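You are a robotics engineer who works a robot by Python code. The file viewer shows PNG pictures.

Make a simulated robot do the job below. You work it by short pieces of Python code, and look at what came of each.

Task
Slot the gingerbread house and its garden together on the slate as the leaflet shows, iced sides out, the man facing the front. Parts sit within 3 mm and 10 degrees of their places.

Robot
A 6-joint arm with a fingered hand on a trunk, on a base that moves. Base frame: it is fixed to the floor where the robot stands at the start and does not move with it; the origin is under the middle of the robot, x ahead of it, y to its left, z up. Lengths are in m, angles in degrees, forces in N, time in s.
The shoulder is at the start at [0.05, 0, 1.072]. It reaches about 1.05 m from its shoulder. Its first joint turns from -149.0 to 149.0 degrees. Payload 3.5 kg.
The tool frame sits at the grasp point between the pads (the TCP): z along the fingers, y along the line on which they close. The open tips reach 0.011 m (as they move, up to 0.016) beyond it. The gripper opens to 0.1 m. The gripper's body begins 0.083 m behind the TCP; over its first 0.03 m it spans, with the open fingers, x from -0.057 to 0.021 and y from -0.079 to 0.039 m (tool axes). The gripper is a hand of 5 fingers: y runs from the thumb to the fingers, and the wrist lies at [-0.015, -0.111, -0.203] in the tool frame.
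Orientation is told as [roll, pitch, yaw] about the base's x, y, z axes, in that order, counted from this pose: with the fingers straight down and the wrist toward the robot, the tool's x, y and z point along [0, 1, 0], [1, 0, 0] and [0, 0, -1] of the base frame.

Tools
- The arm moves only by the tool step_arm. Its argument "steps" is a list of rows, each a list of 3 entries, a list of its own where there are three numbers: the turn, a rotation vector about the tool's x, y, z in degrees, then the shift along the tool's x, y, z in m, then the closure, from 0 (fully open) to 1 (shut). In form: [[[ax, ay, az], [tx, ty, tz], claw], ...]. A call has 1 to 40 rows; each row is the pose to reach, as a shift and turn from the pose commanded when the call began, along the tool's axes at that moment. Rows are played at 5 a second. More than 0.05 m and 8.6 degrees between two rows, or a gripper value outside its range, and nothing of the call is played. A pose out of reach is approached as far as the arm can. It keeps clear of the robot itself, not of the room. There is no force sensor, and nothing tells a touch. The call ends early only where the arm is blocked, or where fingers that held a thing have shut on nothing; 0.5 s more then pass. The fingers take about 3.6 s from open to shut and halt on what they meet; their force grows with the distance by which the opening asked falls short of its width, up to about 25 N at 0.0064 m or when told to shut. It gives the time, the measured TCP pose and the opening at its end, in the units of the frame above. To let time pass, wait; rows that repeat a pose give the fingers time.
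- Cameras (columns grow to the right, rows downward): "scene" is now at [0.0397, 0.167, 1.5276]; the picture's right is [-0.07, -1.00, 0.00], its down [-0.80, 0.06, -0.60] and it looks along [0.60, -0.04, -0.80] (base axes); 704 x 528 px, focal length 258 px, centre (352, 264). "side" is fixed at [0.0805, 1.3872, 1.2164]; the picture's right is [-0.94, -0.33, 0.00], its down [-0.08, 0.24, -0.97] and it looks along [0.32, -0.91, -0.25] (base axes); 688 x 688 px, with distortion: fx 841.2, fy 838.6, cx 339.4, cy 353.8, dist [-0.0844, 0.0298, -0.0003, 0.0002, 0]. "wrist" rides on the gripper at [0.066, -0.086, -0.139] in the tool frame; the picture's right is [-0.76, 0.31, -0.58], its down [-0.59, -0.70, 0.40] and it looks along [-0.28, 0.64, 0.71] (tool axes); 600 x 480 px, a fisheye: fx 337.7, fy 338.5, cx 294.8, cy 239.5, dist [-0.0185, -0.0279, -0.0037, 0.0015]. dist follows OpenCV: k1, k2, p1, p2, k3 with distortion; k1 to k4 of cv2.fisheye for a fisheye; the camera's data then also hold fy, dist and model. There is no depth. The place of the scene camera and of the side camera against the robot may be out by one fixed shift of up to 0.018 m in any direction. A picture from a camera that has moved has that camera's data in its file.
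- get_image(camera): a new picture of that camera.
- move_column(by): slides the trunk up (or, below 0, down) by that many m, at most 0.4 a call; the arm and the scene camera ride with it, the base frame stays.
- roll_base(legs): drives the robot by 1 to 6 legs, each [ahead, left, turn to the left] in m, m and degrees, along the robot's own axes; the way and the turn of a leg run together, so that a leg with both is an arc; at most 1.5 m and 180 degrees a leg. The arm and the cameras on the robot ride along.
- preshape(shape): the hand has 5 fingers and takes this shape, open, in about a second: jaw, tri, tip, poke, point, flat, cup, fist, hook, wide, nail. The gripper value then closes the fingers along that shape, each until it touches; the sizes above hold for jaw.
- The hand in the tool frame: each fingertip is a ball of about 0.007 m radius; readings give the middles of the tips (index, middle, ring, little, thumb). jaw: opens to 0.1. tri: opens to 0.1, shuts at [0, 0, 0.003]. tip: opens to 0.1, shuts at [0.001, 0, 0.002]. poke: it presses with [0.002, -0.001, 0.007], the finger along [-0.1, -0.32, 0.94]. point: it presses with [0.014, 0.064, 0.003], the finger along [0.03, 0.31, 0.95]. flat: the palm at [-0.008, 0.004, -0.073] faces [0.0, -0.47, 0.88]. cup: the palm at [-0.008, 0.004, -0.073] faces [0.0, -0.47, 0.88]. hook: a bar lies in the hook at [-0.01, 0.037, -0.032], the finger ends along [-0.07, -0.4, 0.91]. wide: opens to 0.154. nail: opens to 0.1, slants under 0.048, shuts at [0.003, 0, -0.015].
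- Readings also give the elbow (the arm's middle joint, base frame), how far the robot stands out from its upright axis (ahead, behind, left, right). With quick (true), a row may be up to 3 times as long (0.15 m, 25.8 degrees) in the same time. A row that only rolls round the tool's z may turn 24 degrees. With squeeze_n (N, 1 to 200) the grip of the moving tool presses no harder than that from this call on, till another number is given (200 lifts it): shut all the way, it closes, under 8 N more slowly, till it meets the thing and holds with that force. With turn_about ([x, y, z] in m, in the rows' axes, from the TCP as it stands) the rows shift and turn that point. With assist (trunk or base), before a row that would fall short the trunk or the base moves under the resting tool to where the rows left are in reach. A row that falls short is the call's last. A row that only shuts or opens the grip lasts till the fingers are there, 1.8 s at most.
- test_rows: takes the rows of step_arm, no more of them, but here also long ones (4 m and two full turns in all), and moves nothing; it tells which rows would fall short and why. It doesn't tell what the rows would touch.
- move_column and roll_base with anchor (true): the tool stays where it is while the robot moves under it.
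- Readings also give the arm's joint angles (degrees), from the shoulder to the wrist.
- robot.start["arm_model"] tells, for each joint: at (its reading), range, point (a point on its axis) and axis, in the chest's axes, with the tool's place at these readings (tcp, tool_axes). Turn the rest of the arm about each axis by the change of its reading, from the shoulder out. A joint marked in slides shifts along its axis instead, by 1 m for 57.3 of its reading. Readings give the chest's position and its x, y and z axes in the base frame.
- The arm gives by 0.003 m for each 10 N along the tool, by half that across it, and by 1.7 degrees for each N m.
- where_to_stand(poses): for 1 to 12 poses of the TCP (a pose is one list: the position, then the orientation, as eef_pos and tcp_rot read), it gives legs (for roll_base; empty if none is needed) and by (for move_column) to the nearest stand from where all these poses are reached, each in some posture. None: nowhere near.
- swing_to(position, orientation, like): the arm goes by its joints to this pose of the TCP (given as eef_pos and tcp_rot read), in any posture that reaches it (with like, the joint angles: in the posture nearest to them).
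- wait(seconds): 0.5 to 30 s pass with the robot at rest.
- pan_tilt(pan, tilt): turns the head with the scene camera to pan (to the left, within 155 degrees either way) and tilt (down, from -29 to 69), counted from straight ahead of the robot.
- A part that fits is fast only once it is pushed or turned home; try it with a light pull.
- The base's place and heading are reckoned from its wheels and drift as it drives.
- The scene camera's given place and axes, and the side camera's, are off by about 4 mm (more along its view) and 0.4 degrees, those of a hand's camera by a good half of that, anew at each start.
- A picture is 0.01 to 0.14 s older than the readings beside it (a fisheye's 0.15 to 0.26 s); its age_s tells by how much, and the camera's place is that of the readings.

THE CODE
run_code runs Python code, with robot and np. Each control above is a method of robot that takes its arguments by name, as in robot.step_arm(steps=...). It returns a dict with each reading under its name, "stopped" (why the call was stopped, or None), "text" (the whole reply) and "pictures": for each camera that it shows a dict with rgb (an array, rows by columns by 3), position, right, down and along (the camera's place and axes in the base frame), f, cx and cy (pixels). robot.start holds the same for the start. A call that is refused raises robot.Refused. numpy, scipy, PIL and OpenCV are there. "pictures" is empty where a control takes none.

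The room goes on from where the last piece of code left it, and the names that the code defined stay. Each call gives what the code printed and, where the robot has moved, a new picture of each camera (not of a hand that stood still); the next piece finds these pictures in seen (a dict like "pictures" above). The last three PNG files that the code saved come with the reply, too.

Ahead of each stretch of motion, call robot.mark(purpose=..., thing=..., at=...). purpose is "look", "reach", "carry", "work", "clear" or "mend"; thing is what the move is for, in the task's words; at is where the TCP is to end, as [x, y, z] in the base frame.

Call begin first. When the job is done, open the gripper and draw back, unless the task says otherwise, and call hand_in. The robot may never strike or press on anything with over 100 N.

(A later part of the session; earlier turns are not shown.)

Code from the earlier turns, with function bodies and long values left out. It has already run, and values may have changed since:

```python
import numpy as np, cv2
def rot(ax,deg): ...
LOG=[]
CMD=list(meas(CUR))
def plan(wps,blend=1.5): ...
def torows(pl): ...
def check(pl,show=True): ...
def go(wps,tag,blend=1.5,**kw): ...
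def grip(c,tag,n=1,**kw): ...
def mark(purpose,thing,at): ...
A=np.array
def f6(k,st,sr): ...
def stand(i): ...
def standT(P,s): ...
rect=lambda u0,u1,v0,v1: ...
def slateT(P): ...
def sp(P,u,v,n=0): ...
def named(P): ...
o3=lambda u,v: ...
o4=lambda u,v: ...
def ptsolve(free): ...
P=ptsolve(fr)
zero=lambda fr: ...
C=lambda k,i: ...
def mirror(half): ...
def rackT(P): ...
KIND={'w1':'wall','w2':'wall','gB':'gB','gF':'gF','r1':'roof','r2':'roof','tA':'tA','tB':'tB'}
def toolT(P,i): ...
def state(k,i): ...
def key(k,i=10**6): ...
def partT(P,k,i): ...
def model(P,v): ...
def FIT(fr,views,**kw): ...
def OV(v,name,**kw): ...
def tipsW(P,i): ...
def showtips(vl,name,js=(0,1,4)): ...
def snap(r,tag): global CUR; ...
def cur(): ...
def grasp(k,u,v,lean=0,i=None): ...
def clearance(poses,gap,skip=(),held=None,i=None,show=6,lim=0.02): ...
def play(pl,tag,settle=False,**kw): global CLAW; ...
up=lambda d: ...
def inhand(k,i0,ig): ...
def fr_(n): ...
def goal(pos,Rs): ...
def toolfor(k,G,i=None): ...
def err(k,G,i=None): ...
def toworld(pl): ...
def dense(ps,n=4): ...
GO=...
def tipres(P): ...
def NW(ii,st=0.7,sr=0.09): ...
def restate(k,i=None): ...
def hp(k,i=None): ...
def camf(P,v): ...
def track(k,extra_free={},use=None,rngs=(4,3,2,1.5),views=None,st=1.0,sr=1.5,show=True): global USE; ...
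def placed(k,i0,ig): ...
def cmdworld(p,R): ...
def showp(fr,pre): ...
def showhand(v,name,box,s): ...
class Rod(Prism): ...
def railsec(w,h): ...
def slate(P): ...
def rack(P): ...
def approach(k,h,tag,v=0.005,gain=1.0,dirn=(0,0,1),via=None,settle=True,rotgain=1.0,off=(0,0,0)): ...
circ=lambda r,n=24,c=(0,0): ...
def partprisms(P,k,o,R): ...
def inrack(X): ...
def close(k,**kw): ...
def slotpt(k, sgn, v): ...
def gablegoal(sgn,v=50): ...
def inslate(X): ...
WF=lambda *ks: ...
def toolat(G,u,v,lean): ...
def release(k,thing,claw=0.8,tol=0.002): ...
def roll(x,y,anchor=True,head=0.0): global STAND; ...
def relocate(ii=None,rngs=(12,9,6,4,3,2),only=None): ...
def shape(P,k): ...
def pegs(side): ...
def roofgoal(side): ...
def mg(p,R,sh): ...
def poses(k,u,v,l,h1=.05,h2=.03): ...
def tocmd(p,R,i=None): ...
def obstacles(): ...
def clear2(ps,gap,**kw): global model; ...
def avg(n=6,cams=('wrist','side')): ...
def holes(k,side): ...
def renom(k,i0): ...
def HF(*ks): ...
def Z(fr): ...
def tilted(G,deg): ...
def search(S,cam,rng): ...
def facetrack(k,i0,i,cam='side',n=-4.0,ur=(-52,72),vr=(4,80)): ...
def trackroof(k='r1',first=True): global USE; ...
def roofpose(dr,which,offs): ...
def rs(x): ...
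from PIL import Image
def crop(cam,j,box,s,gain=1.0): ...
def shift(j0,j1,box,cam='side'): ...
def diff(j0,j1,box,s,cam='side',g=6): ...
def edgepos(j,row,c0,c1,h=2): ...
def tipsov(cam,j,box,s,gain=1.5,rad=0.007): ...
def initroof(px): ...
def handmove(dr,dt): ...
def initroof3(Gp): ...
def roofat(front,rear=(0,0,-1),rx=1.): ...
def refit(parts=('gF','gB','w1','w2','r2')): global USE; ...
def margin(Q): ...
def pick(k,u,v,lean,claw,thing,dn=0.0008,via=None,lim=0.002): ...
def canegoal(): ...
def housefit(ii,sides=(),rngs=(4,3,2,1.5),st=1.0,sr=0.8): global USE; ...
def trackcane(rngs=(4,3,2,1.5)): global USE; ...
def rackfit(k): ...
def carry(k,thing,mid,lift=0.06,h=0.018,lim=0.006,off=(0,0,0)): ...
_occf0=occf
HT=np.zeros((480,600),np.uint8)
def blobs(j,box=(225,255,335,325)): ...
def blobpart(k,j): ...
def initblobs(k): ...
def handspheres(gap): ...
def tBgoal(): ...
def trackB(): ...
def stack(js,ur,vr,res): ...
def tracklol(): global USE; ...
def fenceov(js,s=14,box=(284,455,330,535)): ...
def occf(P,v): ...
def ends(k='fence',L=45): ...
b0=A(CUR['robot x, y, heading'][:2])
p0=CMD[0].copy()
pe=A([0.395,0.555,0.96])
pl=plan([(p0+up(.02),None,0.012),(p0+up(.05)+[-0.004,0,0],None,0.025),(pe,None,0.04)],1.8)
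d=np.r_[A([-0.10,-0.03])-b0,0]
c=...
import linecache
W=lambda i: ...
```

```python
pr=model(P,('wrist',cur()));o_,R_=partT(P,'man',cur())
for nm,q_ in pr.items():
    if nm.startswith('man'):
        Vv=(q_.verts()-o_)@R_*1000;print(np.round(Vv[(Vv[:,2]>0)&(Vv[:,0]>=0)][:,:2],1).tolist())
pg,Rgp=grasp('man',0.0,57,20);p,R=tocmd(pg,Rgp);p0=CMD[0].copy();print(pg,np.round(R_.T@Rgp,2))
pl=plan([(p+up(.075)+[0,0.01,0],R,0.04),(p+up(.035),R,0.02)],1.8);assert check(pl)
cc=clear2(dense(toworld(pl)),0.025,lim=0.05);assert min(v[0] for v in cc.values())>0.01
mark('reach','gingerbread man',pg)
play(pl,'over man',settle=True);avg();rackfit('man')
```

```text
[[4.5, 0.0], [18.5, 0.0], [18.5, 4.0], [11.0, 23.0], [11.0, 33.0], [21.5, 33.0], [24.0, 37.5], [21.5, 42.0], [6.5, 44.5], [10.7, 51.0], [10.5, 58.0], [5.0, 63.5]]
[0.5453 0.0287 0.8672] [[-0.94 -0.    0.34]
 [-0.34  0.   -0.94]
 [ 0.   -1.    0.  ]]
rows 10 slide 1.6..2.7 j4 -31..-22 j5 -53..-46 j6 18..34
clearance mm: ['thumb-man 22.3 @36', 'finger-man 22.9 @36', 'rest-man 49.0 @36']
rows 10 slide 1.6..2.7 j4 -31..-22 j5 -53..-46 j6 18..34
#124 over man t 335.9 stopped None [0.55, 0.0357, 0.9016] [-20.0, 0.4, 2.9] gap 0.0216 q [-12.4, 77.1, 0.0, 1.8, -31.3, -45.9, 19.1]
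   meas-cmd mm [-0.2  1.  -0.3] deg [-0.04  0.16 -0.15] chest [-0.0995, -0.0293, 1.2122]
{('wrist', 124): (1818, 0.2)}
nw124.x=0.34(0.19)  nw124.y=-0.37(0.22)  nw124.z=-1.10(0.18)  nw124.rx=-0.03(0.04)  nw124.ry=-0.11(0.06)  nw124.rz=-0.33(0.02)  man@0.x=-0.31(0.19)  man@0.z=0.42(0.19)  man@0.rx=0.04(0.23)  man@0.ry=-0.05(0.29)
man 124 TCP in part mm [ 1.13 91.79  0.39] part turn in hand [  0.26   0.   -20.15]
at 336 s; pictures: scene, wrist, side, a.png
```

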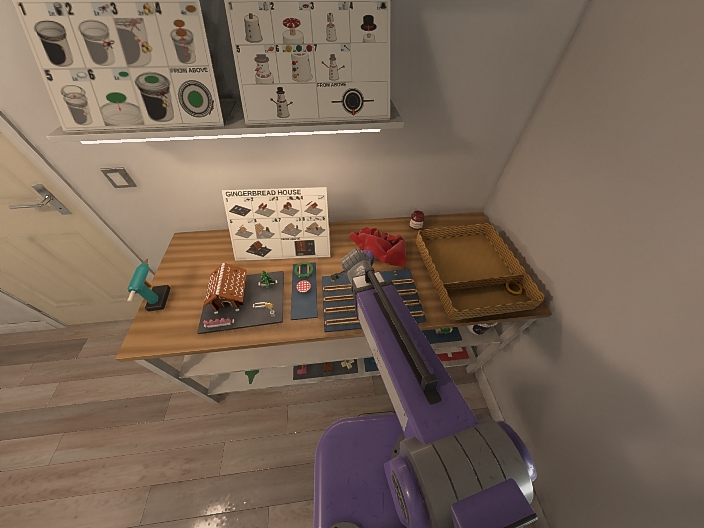

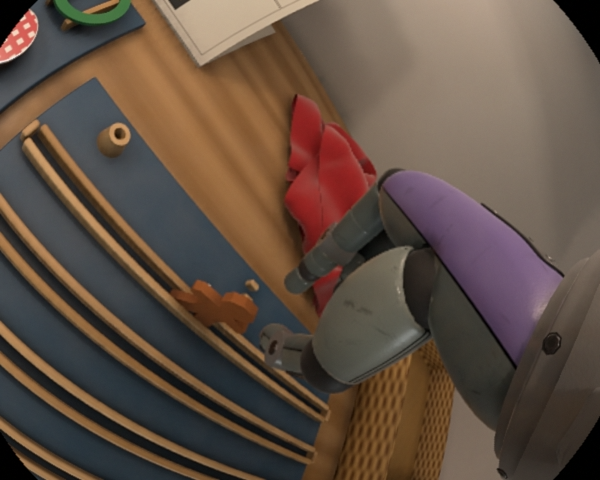

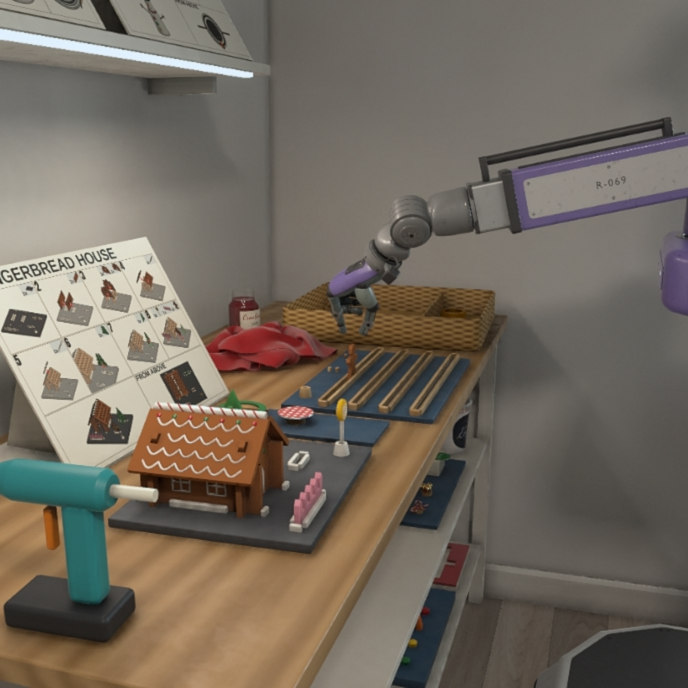

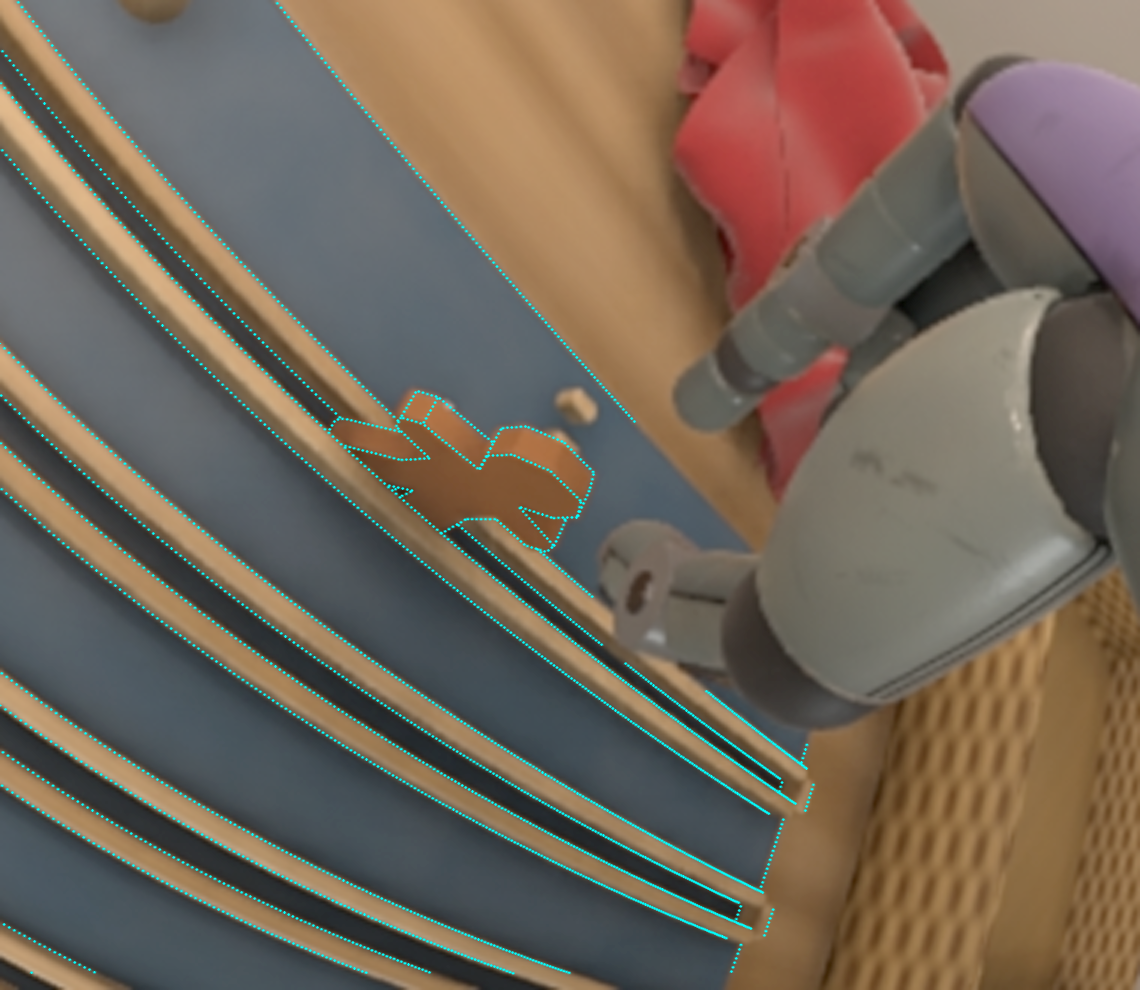

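```python
pick('man',0.0,55.0,20,0.78,'gingerbread man',dn=-0.0027,via=up(.015),lim=0.001);avg()
OV(('wrist',cur()),'a.png',box=(170,230,370,400),s=6,gain=1.3)
```

```text
clearance mm: ['finger-man 4.1 @12', 'thumb-man 8.6 @5', 'rest-man 11.9 @12']
rows 4 slide 1.9..2.2 j4 -34..-32 j5 -45..-42 j6 20..23
#125 at man t 337.5 stopped None [0.547, 0.0363, 0.8654] [-19.7, -0.3, 3.0] gap 0.0216 q [-12.6, 73.1, 0.0, 2.1, -33.8, -42.0, 22.8]
   meas-cmd mm [-0.9  0.6  0.3] deg [ 0.13 -0.27 -0.1 ] chest [-0.0995, -0.0293, 1.2122]
{('wrist', 125): (1726, 0.22)}
man 125 TCP in part mm [-0.44 55.59  2.76] part turn in hand [ -0.34   0.07 -19.8 ]
at 338 s; pictures: scene, wrist, side, a.png
```

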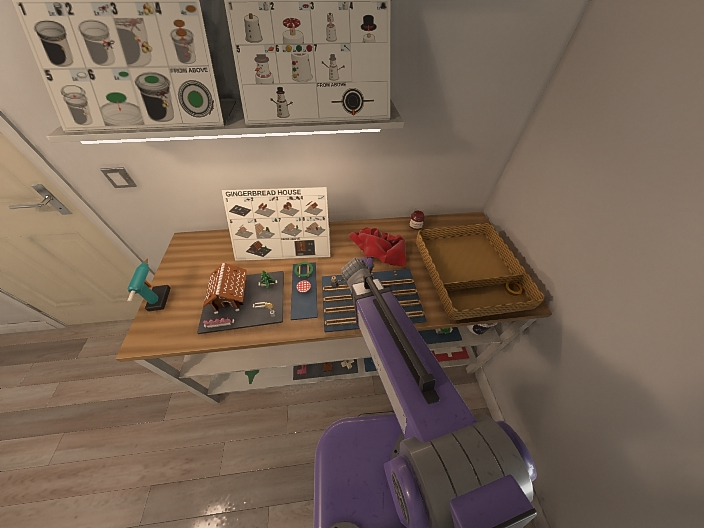

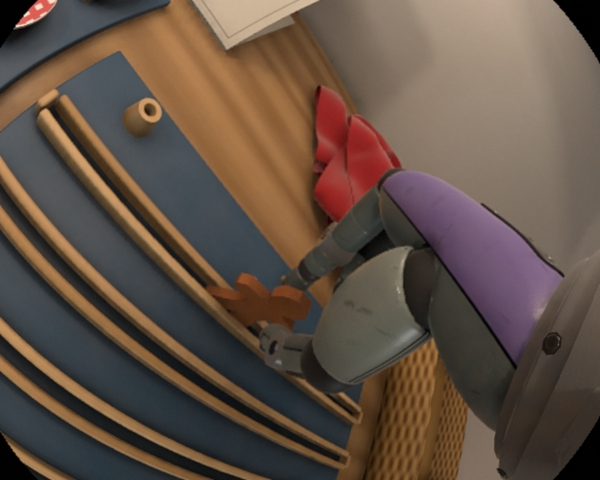

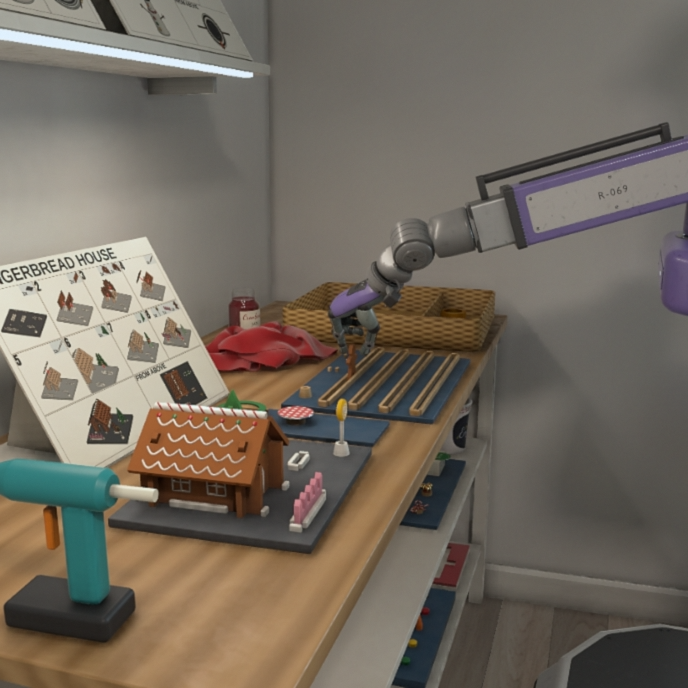

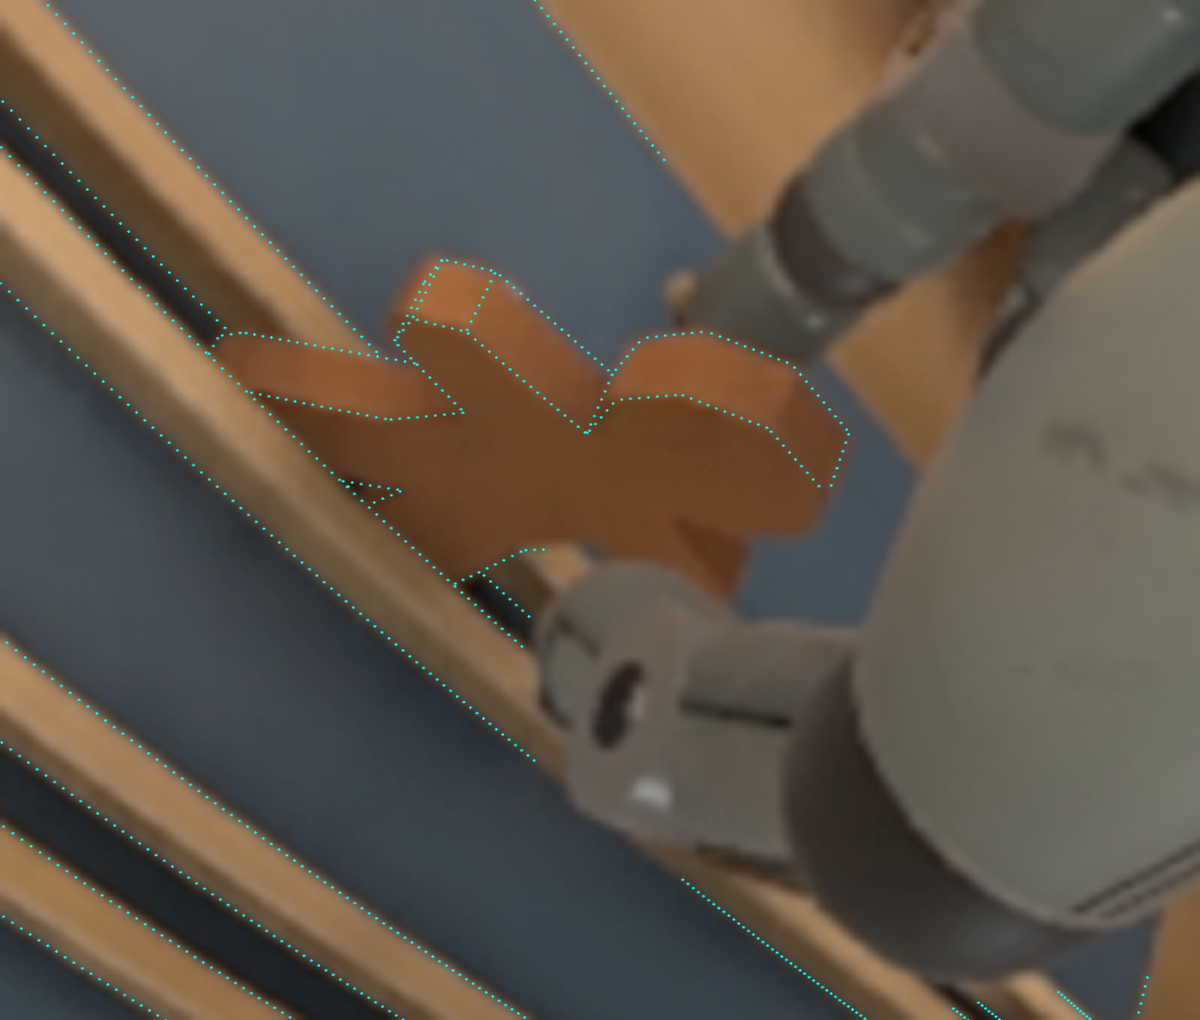

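```python
r=grip(1.0,'grip man',n=3,squeeze_n=8,settle=True);avg();ig=cur();k='man'
FIT({**NW([ig],2,0.1)},[('wrist',ig)],rngs=(5,3,2),crease=0.3,verbose='s',only=[q for q in list(KIND)+['K','S'] if q!=k]);inhand(k,ig,ig)
FIT(f6(key(k),0.7,1.5),[('wrist',ig)],only=[k],rngs=(5,3,2),crease=0.5);hp(k)
OV(('wrist',cur()),'a.png',box=(170,230,370,400),s=6,gain=1.3)
```

```text
rows 3 slide 2.2..2.2 j4 -34..-34 j5 -42..-42 j6 23..23
#126 grip man t 341.2 stopped None [0.547, 0.0363, 0.8655] [-19.7, -0.3, 3.0] gap 0.0129 q [-12.6, 73.1, 0.0, 2.1, -33.7, -42.0, 22.8]
   meas-cmd mm [-0.9  0.6  0.4] deg [ 0.13 -0.27 -0.1 ] chest [-0.0995, -0.0293, 1.2122]
   tips [[0.0007, 0.0139, 0.0038], [-0.0081, -0.0114, -0.0382], [-0.0236, -0.0192, -0.0538], [-0.0316, -0.0176, -0.062], [-0.0001, -0.0038, 0.0024]]
{('wrist', 126): (1636, 0.21)}
{('wrist', 126): (75, 0.37)}
man@126.x=-0.13(0.36)  man@126.y=0.31(0.49)  man@126.z=-0.43(0.32)  man@126.rx=-1.62(0.41)  man@126.ry=-1.61(0.67)  man@126.rz=-0.03(0.43)
man 126 TCP in part mm [-0.23 55.22  4.71] part turn in hand [ -2.23  -1.24 -19.82]
at 341 s; pictures: scene, wrist, side, a.png
```

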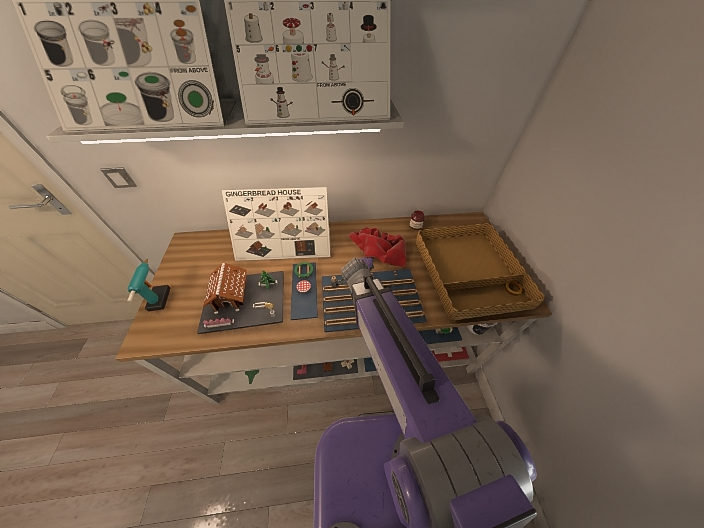

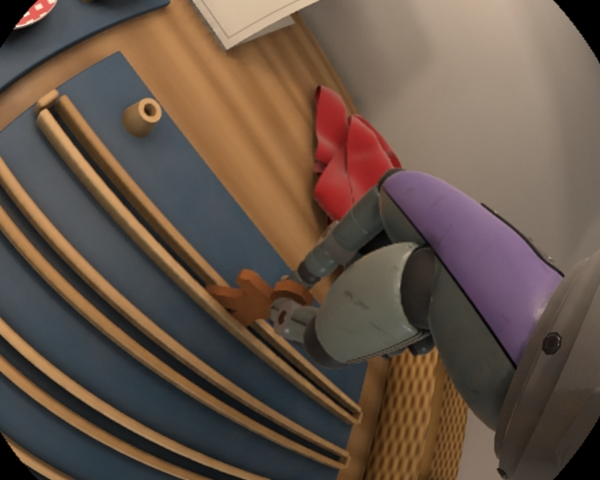

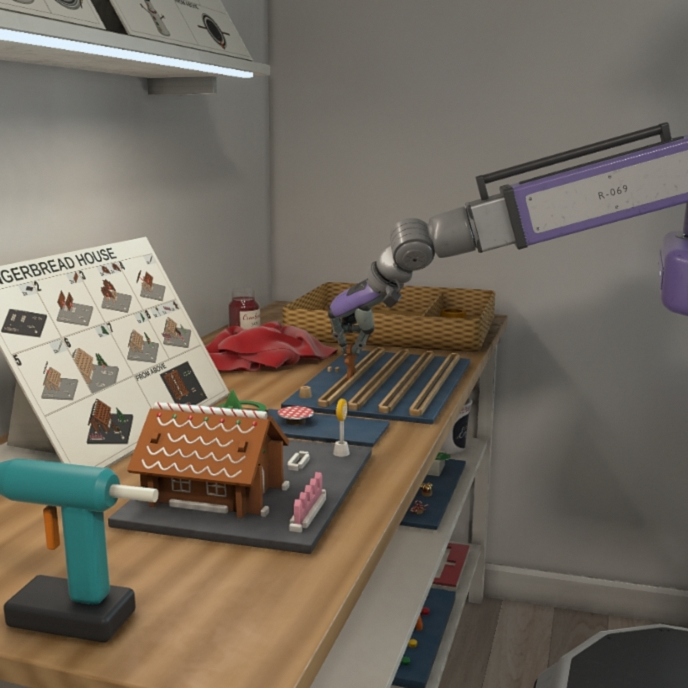

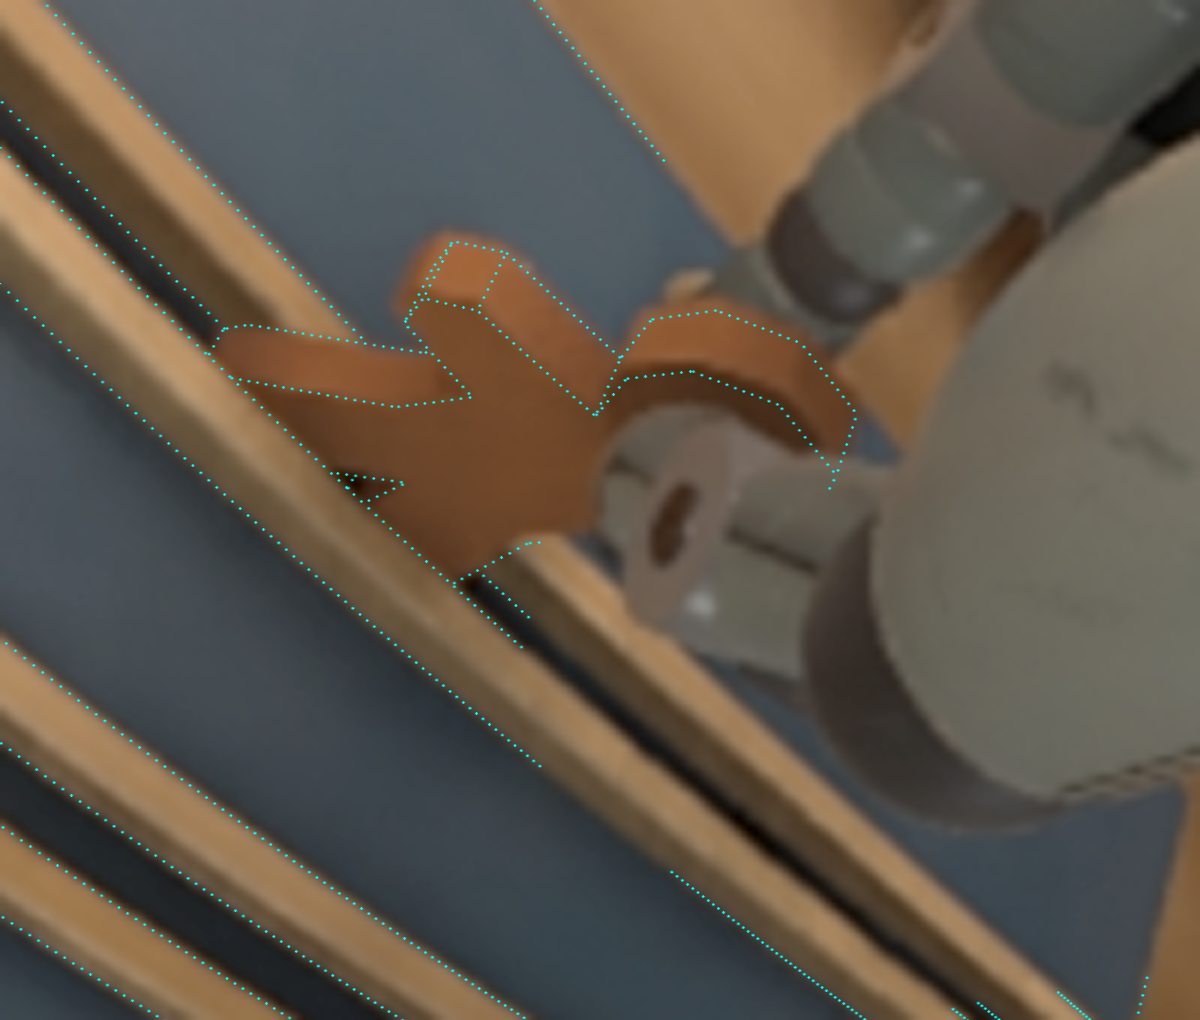

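```python
r=robot.get_image(camera='wrist');print(r['text'])
for j in range(100,127):
    ft=A(LOG[j]['fingertips']);print(j,LOG[j]['finger_gap'],LOG[j].get('claw'),ft[0],ft[4],round(np.linalg.norm(ft[0]-ft[4]),4))
ims=[crop('side',j,(322,290,392,385),8,1.4) for j in(125,126)]
Image.fromarray(np.hstack(ims)).save('b.png')
ims=[crop('wrist',j,(240,200,400,380),3.3,1.4) for j in(115,125,126)]
Image.fromarray(np.hstack(ims)).save('a.png')
```

```text
taken
100 0.0008 1.0 [0.0012 0.0093 0.0014] [ 0.0006 -0.0072  0.0026] 0.0166
101 0.0009 1.0 [0.0012 0.0093 0.0014] [ 0.0006 -0.0072  0.0026] 0.0166
102 0.0232 0.78 [-0.0011  0.0183  0.004 ] [ 0.     -0.0208  0.0016] 0.0392
103 0.0232 0.78 [-0.0011  0.0183  0.004 ] [ 0.     -0.0208  0.0016] 0.0392
104 0.0232 0.78 [-0.0011  0.0183  0.004 ] [ 0.     -0.0208  0.0016] 0.0392
105 0.006 1.0 [0.0007 0.0118 0.0035] [ 0.0006 -0.006   0.0034] 0.0178
106 0.0038 1.0 [0.0007 0.0118 0.0035] [ 0.0006 -0.006   0.0034] 0.0178
107 0.0033 1.0 [0.0007 0.0118 0.0035] [ 0.0013 -0.0054  0.0039] 0.0172
108 0.0033 1.0 [0.0007 0.0118 0.0035] [ 0.0013 -0.0054  0.0039] 0.0172
109 0.0033 1.0 [0.0007 0.0118 0.0035] [ 0.0013 -0.0054  0.0039] 0.0172
110 0.0033 1.0 [0.0007 0.0118 0.0035] [ 0.0013 -0.0054  0.0039] 0.0172
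111 0.0033 1.0 [0.0007 0.0118 0.0035] [ 0.0013 -0.0054  0.0039] 0.0172
112 0.0251 0.78 [0.0007 0.0186 0.0043] [ 0.0008 -0.0187  0.0033] 0.0373
113 0.0251 0.78 [0.0007 0.0186 0.0043] [ 0.0008 -0.0187  0.0033] 0.0373
114 0.0251 0.78 [0.0007 0.0186 0.0043] [ 0.0008 -0.0187  0.0033] 0.0373
115 0.0046 1.0 [0.001  0.0116 0.003 ] [ 0.001  -0.0057  0.0034] 0.0173
116 0.0042 1.0 [0.0019 0.0123 0.0027] [ 0.001  -0.0057  0.0034] 0.018
117 0.0042 1.0 [0.0019 0.0123 0.0027] [ 0.001  -0.0057  0.0034] 0.018
118 0.0042 1.0 [0.0019 0.0123 0.0027] [ 0.001  -0.0057  0.0034] 0.018
119 0.0042 1.0 [0.0019 0.0123 0.0027] [ 0.001  -0.0057  0.0034] 0.018
120 0.0042 1.0 [0.0019 0.0123 0.0027] [ 0.001  -0.0057  0.0034] 0.018
121 0.0216 0.78 [0.0007 0.018  0.0041] [-0.0006 -0.0194  0.0031] 0.0374
122 0.0216 0.78 [0.0007 0.018  0.0041] [-0.0006 -0.0194  0.0031] 0.0374
123 0.0216 None [0.0007 0.018  0.0041] [-0.0006 -0.0194  0.0031] 0.0374
124 0.0216 0.78 [0.0007 0.018  0.0041] [-0.0006 -0.0194  0.0031] 0.0374
125 0.0216 0.78 [0.0007 0.018  0.0041] [-0.0006 -0.0194  0.0031] 0.0374
126 0.0129 1.0 [0.0007 0.0139 0.0038] [-0.0001 -0.0038  0.0024] 0.0178
at 341 s; pictures: b.png, a.png
```

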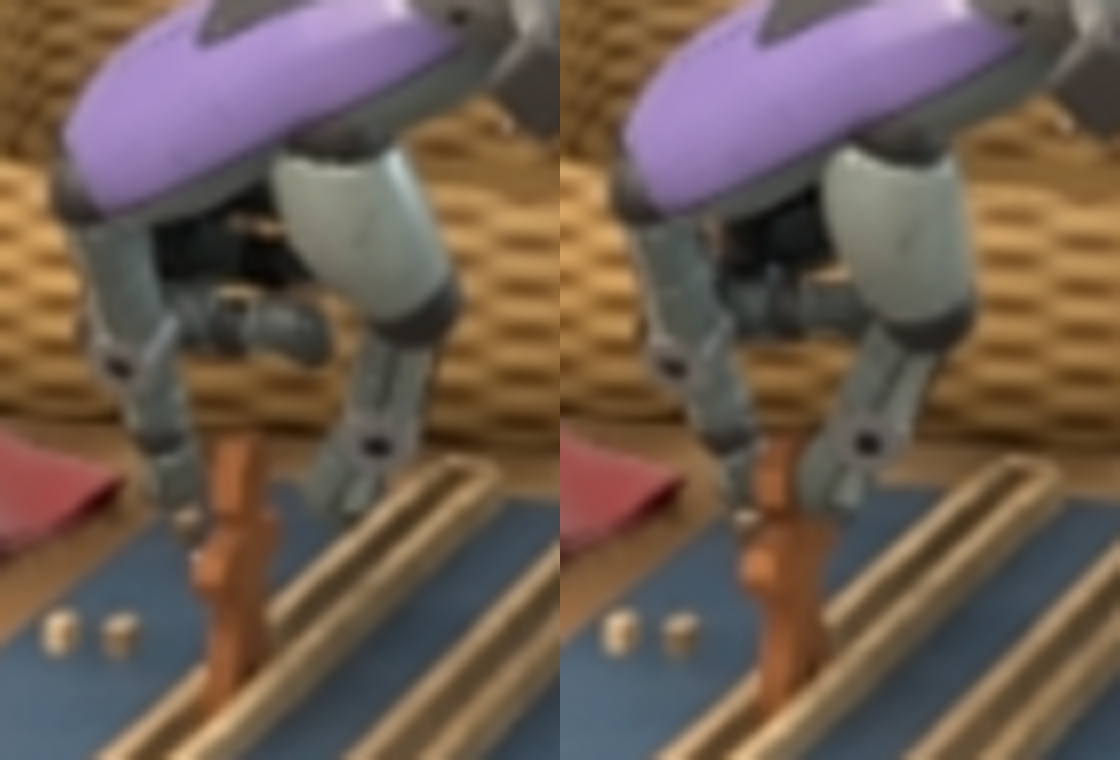

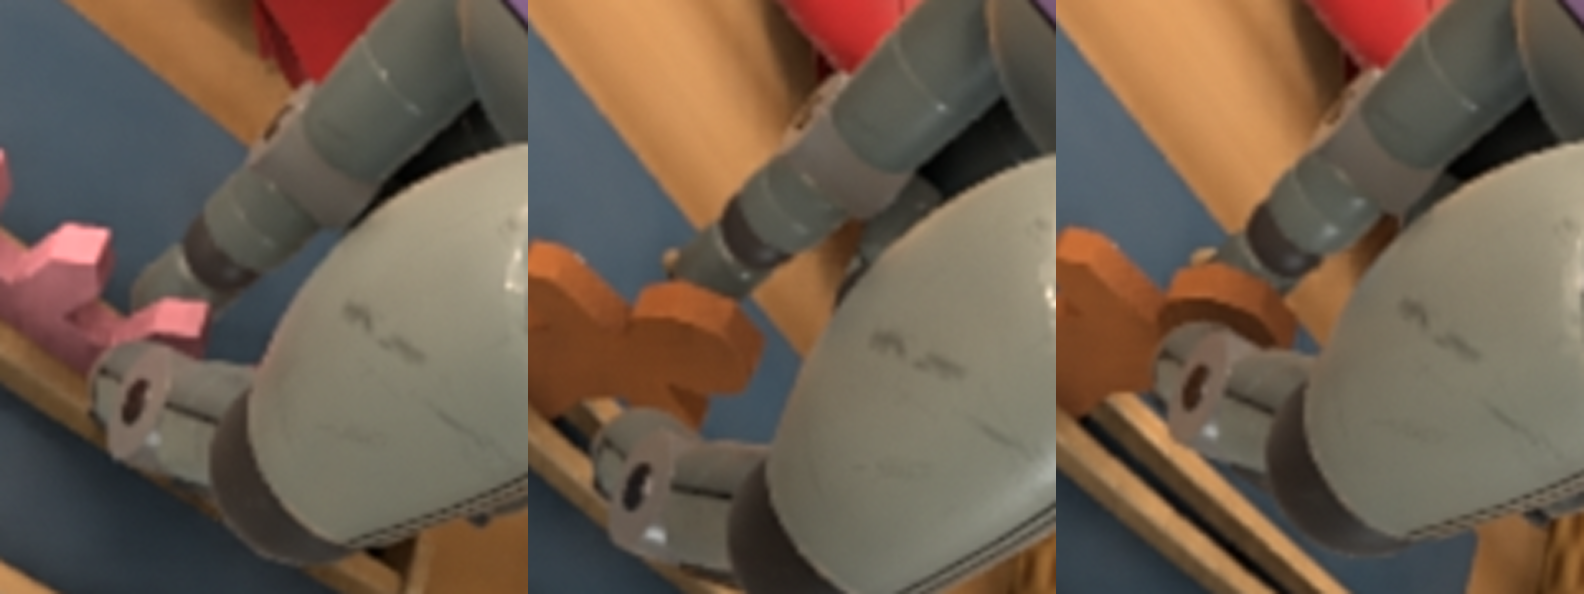

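```python
mark('carry','gingerbread man',toolfor('man',GO['man']())[0])
r=go([(CMD[0]+up(.008),None,0.004)],'man lift test',blend=1.0,settle=True);avg();print(r['fingertips'])
print(shift(126,127,(232,272,275,305),'wrist'))
ims=[crop('wrist',j,(190,230,340,360),5,1.4) for j in(126,127)]
Image.fromarray(np.hstack(ims)).save('a.png')
ims=[crop('side',j,(322,310,392,385),10,1.4) for j in(126,127)]
Image.fromarray(np.hstack(ims)).save('b.png')
```

```text
rows 3 slide 2.1..2.2 j4 -34..-33 j5 -43..-43 j6 22..23
#127 man lift test t 342.6 stopped None [0.5483, 0.0367, 0.8733] [-19.7, -0.3, 3.0] gap 0.0129 q [-12.5, 73.9, 0.0, 2.1, -33.2, -42.7, 22.1]
   meas-cmd mm [0.4 1.  0.2] deg [ 0.13 -0.27 -0.1 ] chest [-0.0995, -0.0293, 1.2122]
[[0.0012, 0.0145, 0.003], [-0.008, -0.0147, -0.0464], [-0.023, -0.0194, -0.0544], [-0.0316, -0.0166, -0.0637], [-0.0001, -0.0038, 0.0024]]
(0.971, array([-0.23,  0.  ]))
at 343 s; pictures: scene, wrist, side, a.png, b.png
```

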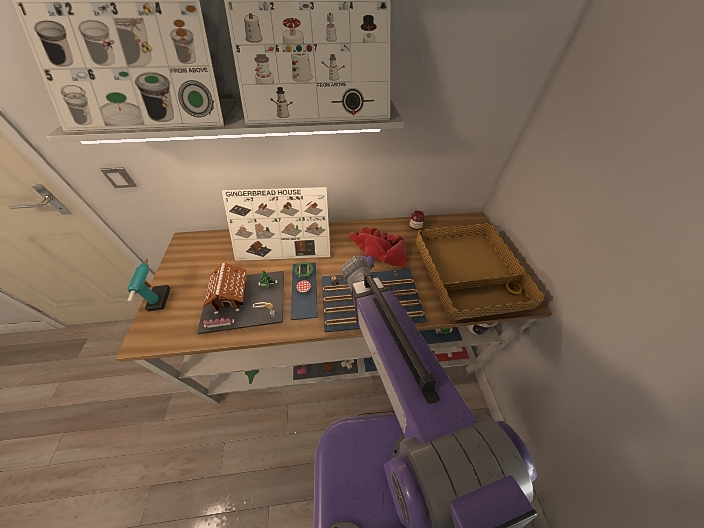

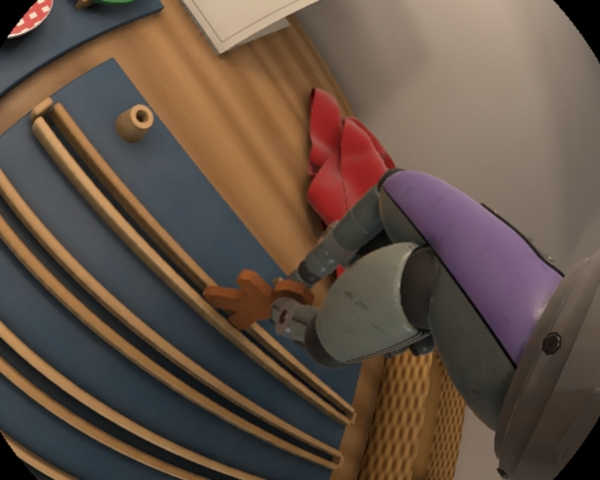

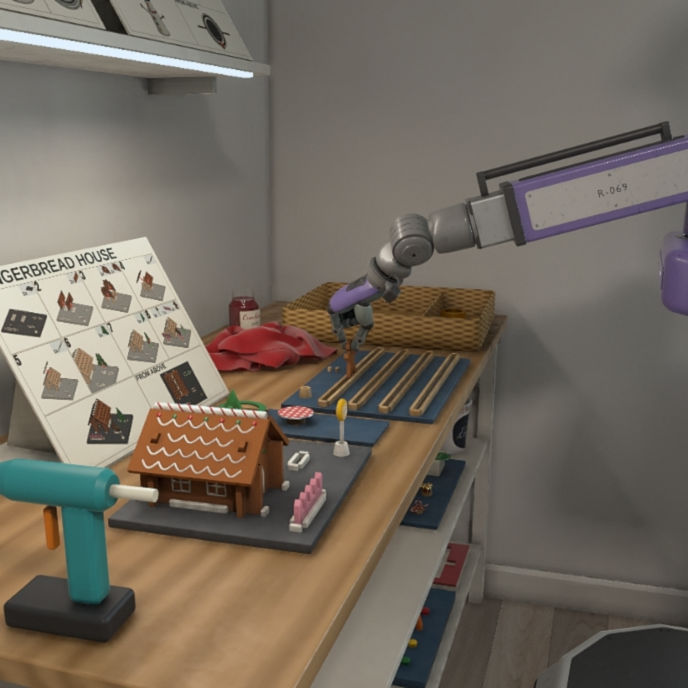

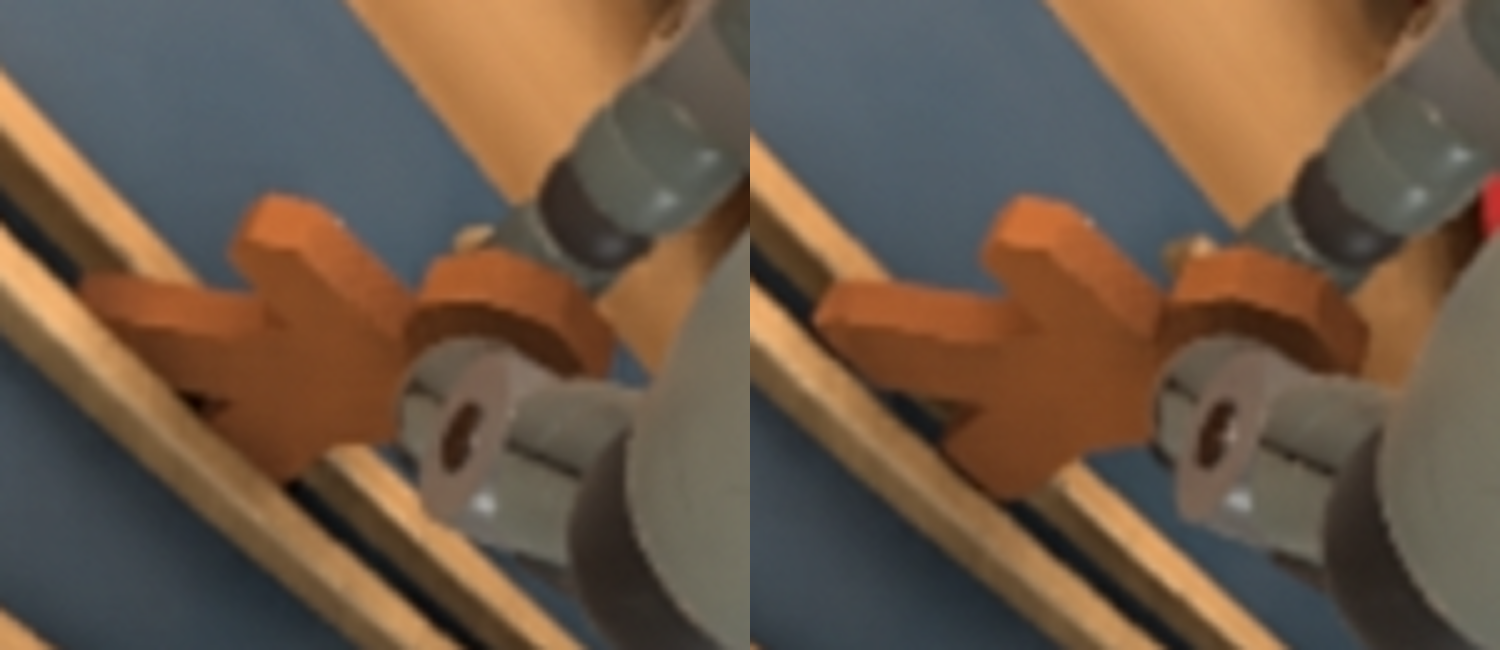

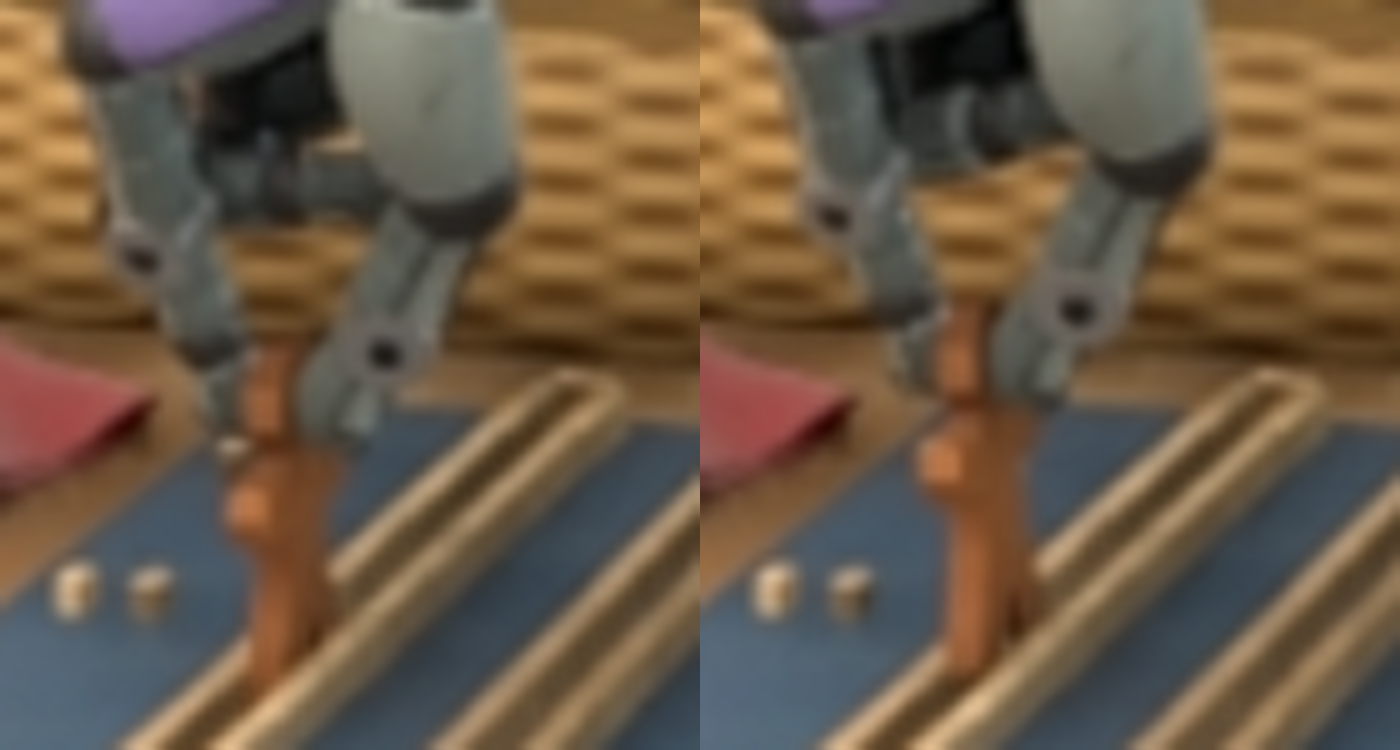

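```python
i=cur();k='man';restate(k)
FIT({**NW([i],2,0.1)},[('wrist',i)],rngs=(5,3,2),crease=0.3,verbose='s',only=['K'])
_occf2=occf
def occf(P,v):
    if v[0]=='wrist' and state('man',v[1])[1]=='hand':
        f=_occf0(P,v);o,R=toolT(P,v[1])
        def g(X,uv):
            L=(X-o)@R;near=(np.abs(L[:,1])<0.016)&(np.abs(L[:,0])<0.06)&(L[:,2]<0.066)
            return np.where(near,HTm[np.round(uv[:,1]).astype(int),np.round(uv[:,0]).astype(int)]>0,f(X,uv))
        return g
    return _occf2(P,v)
HTm=HT.copy();cv2.fillPoly(HTm,[A([(267,312),(270,300),(282,294),(295,296),(304,303),(322,304),(322,345),(275,338),(268,324)],np.int32)],int(HT.max()))
FIT(f6(key(k),1,2),[('wrist',i)],only=[k],rngs=(5,3,2),crease=0.5);hp(k)
OV(('wrist',i),'a.png',box=(190,250,330,350),s=9,gain=1.4,only=['man'])
G=GO[k]();pw,Rw=toolfor(k,G);p,R=tocmd(pw,Rw);p0=CMD[0].copy();R0c=CMD[1].copy();print(pw,p)
Rb=rot('z',-182)@R
pl=plan([(p0+up(.01),None,0.008),(p0+up(.035)+[0,0.005,0],rot('z',5)@R0c,0.02),([0.525,0.16,0.93],rot('z',85)@Rb,0.04,None,8),([0.505,0.31,0.94],rot('z',158)@Rb,0.04,None,8),(p+up(.06)+[0.004,-0.01,0],R,0.035,None,7),(p+up(.02),R,0.015)],1.8);print(check(pl))
cc=clear2(dense(toworld(pl)[3:]),0.007,held=k,lim=0.06,show=10);clear2([(pw,Rw)],0.025,skip=(k,),lim=0.04)
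print(robot.test_rows(steps=torows(pl))['text'])
```

```text
{('wrist', 127): (1656, 0.21)}
{('wrist', 127): (128, 0.44)}
man@127.x=-0.28(0.40)  man@127.y=0.31(0.56)  man@127.z=1.69(0.35)  man@127.rx=-2.96(0.35)  man@127.ry=0.60(0.50)  man@127.rz=0.41(0.35)
man 127 TCP in part mm [ 0.4  54.68  5.85] part turn in hand [ -5.06  -0.12 -19.45]
[0.486  0.436  0.8667] [0.487  0.442  0.8666]
rows 30 slide 0.2..19.0 j4 -33..47 j5 -113..-35 j6 -156..22
True
clearance mm: ['part-S 11.8 @104', 'part-r2 26.2 @104', 'part-table 31.0 @104', 'part-K 32.7 @0', 'part-gF 40.2 @104', 'finger-lol 40.7 @104', 'part-lol 41.2 @100', 'part-cone 42.9 @104', 'thumb-r2 43.8 @104', 'finger-r2 46.6 @104']
clearance mm: ['finger-lol 27.6 @0', 'thumb-S 36.9 @0', 'finger-S 37.8 @0', 'thumb-r2 39.5 @0', 'rest-lol 40.0 @0']
would fall short: row 26, 27, 28, 29, 30 (row 26: joint 5 at its end (1 is at the shoulder); short by 0.01 m and 109.0 degrees; another posture of the arm reaches the last pose; with assist the robot looks for a place from which the rows are in reach)
fingertips at the last pose, as now bent (base frame): [[0.472, 0.441, 0.885], [0.506, 0.437, 0.931], [0.511, 0.449, 0.944], [0.509, 0.455, 0.955], [0.49, 0.443, 0.884]]
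at 343 s; pictures: scene, wrist, side, a.png
```

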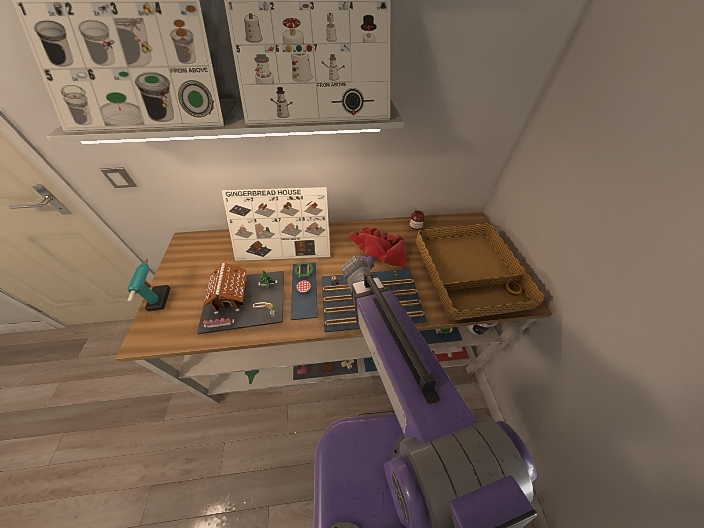

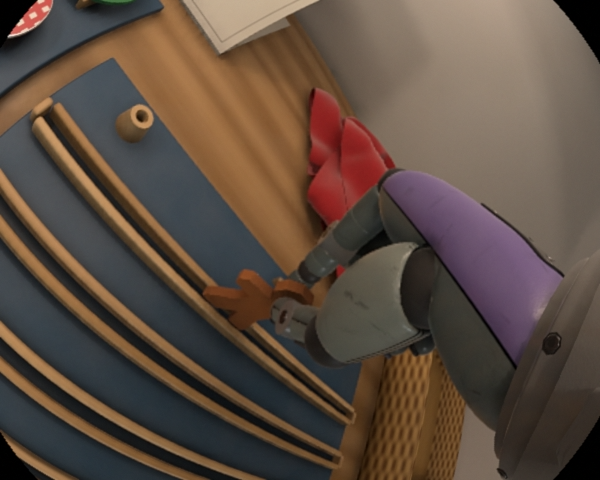

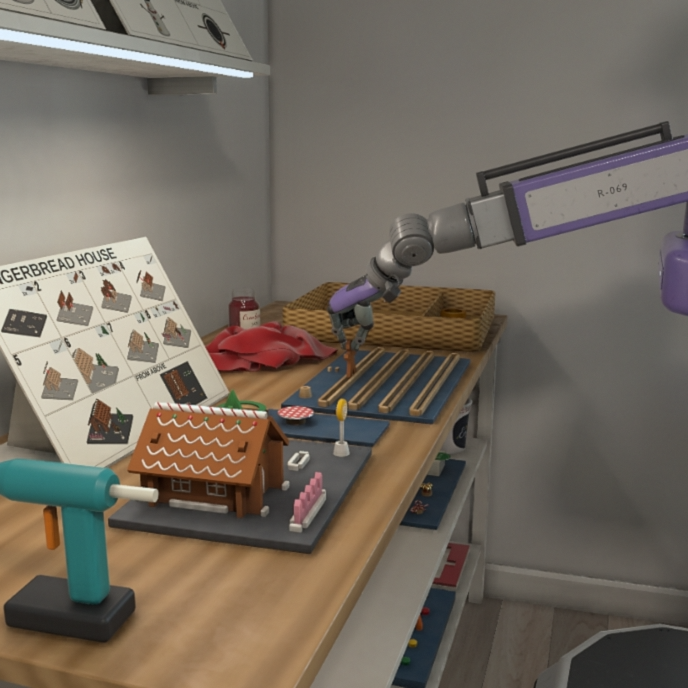

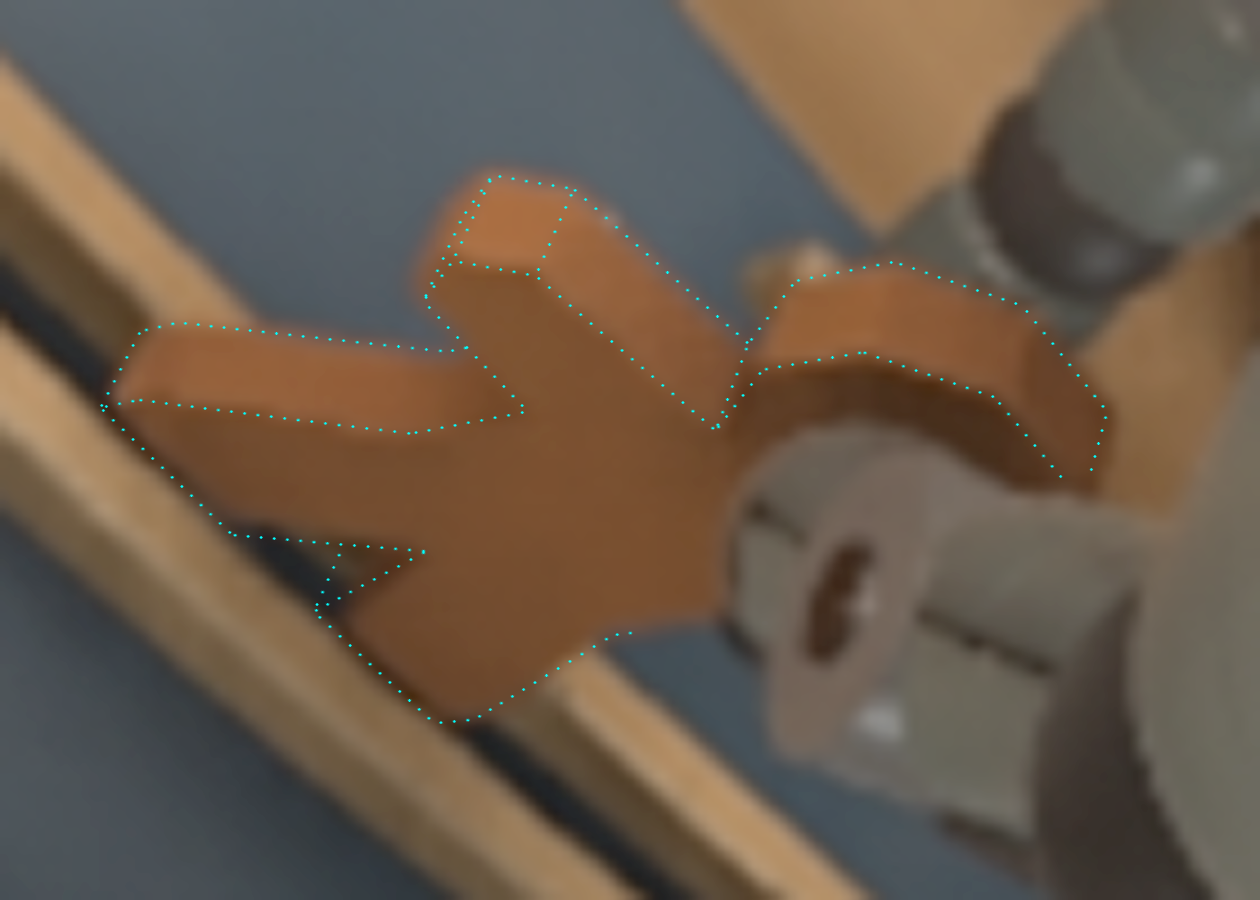

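```python
p0=CMD[0].copy()
r=go([(p0+up(.008),None,0.006),(p0+up(.03),None,0.015)],'man lifted',blend=1.5,settle=True);avg();print(r['fingertips'])
print(shift(127,128,(232,272,275,305),'wrist'))
i=cur();k='man';restate(k)
FIT({**NW([i],2,0.1)},[('wrist',i)],rngs=(5,3,2),crease=0.3,verbose='s',only=['K'])
FIT(f6(key(k),1,3),[('wrist',i)],only=[k],rngs=(6,5,3,2),crease=0.5);hp(k)
OV(('wrist',i),'a.png',box=(190,250,330,350),s=9,gain=1.4,only=['man']);OV(('side',i),'b.png',box=(325,305,375,375),s=12,gain=1.4,only=['man'])
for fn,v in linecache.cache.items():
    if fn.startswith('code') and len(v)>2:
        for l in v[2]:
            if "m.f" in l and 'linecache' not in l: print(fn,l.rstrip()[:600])
```

```text
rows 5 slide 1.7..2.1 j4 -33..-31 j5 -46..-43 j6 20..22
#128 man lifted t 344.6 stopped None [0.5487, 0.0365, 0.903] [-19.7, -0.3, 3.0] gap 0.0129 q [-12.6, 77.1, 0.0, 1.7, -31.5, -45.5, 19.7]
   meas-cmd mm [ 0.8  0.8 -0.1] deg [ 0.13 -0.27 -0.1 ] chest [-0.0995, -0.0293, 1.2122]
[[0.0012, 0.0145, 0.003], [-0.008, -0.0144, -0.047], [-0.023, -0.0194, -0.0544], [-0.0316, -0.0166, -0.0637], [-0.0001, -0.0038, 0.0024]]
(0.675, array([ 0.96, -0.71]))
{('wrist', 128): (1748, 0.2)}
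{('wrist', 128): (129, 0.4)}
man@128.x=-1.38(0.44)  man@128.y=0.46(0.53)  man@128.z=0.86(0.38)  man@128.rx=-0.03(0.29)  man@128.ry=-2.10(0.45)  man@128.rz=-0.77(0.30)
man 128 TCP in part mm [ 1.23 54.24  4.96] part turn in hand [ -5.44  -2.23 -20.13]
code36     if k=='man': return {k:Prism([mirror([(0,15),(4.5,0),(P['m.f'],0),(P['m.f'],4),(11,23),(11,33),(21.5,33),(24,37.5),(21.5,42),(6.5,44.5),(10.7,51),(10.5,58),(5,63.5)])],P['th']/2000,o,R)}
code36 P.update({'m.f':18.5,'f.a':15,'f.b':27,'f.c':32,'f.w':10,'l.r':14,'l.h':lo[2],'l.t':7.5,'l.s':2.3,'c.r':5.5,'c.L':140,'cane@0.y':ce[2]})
at 345 s; pictures: scene, wrist, side, a.png, b.png
```

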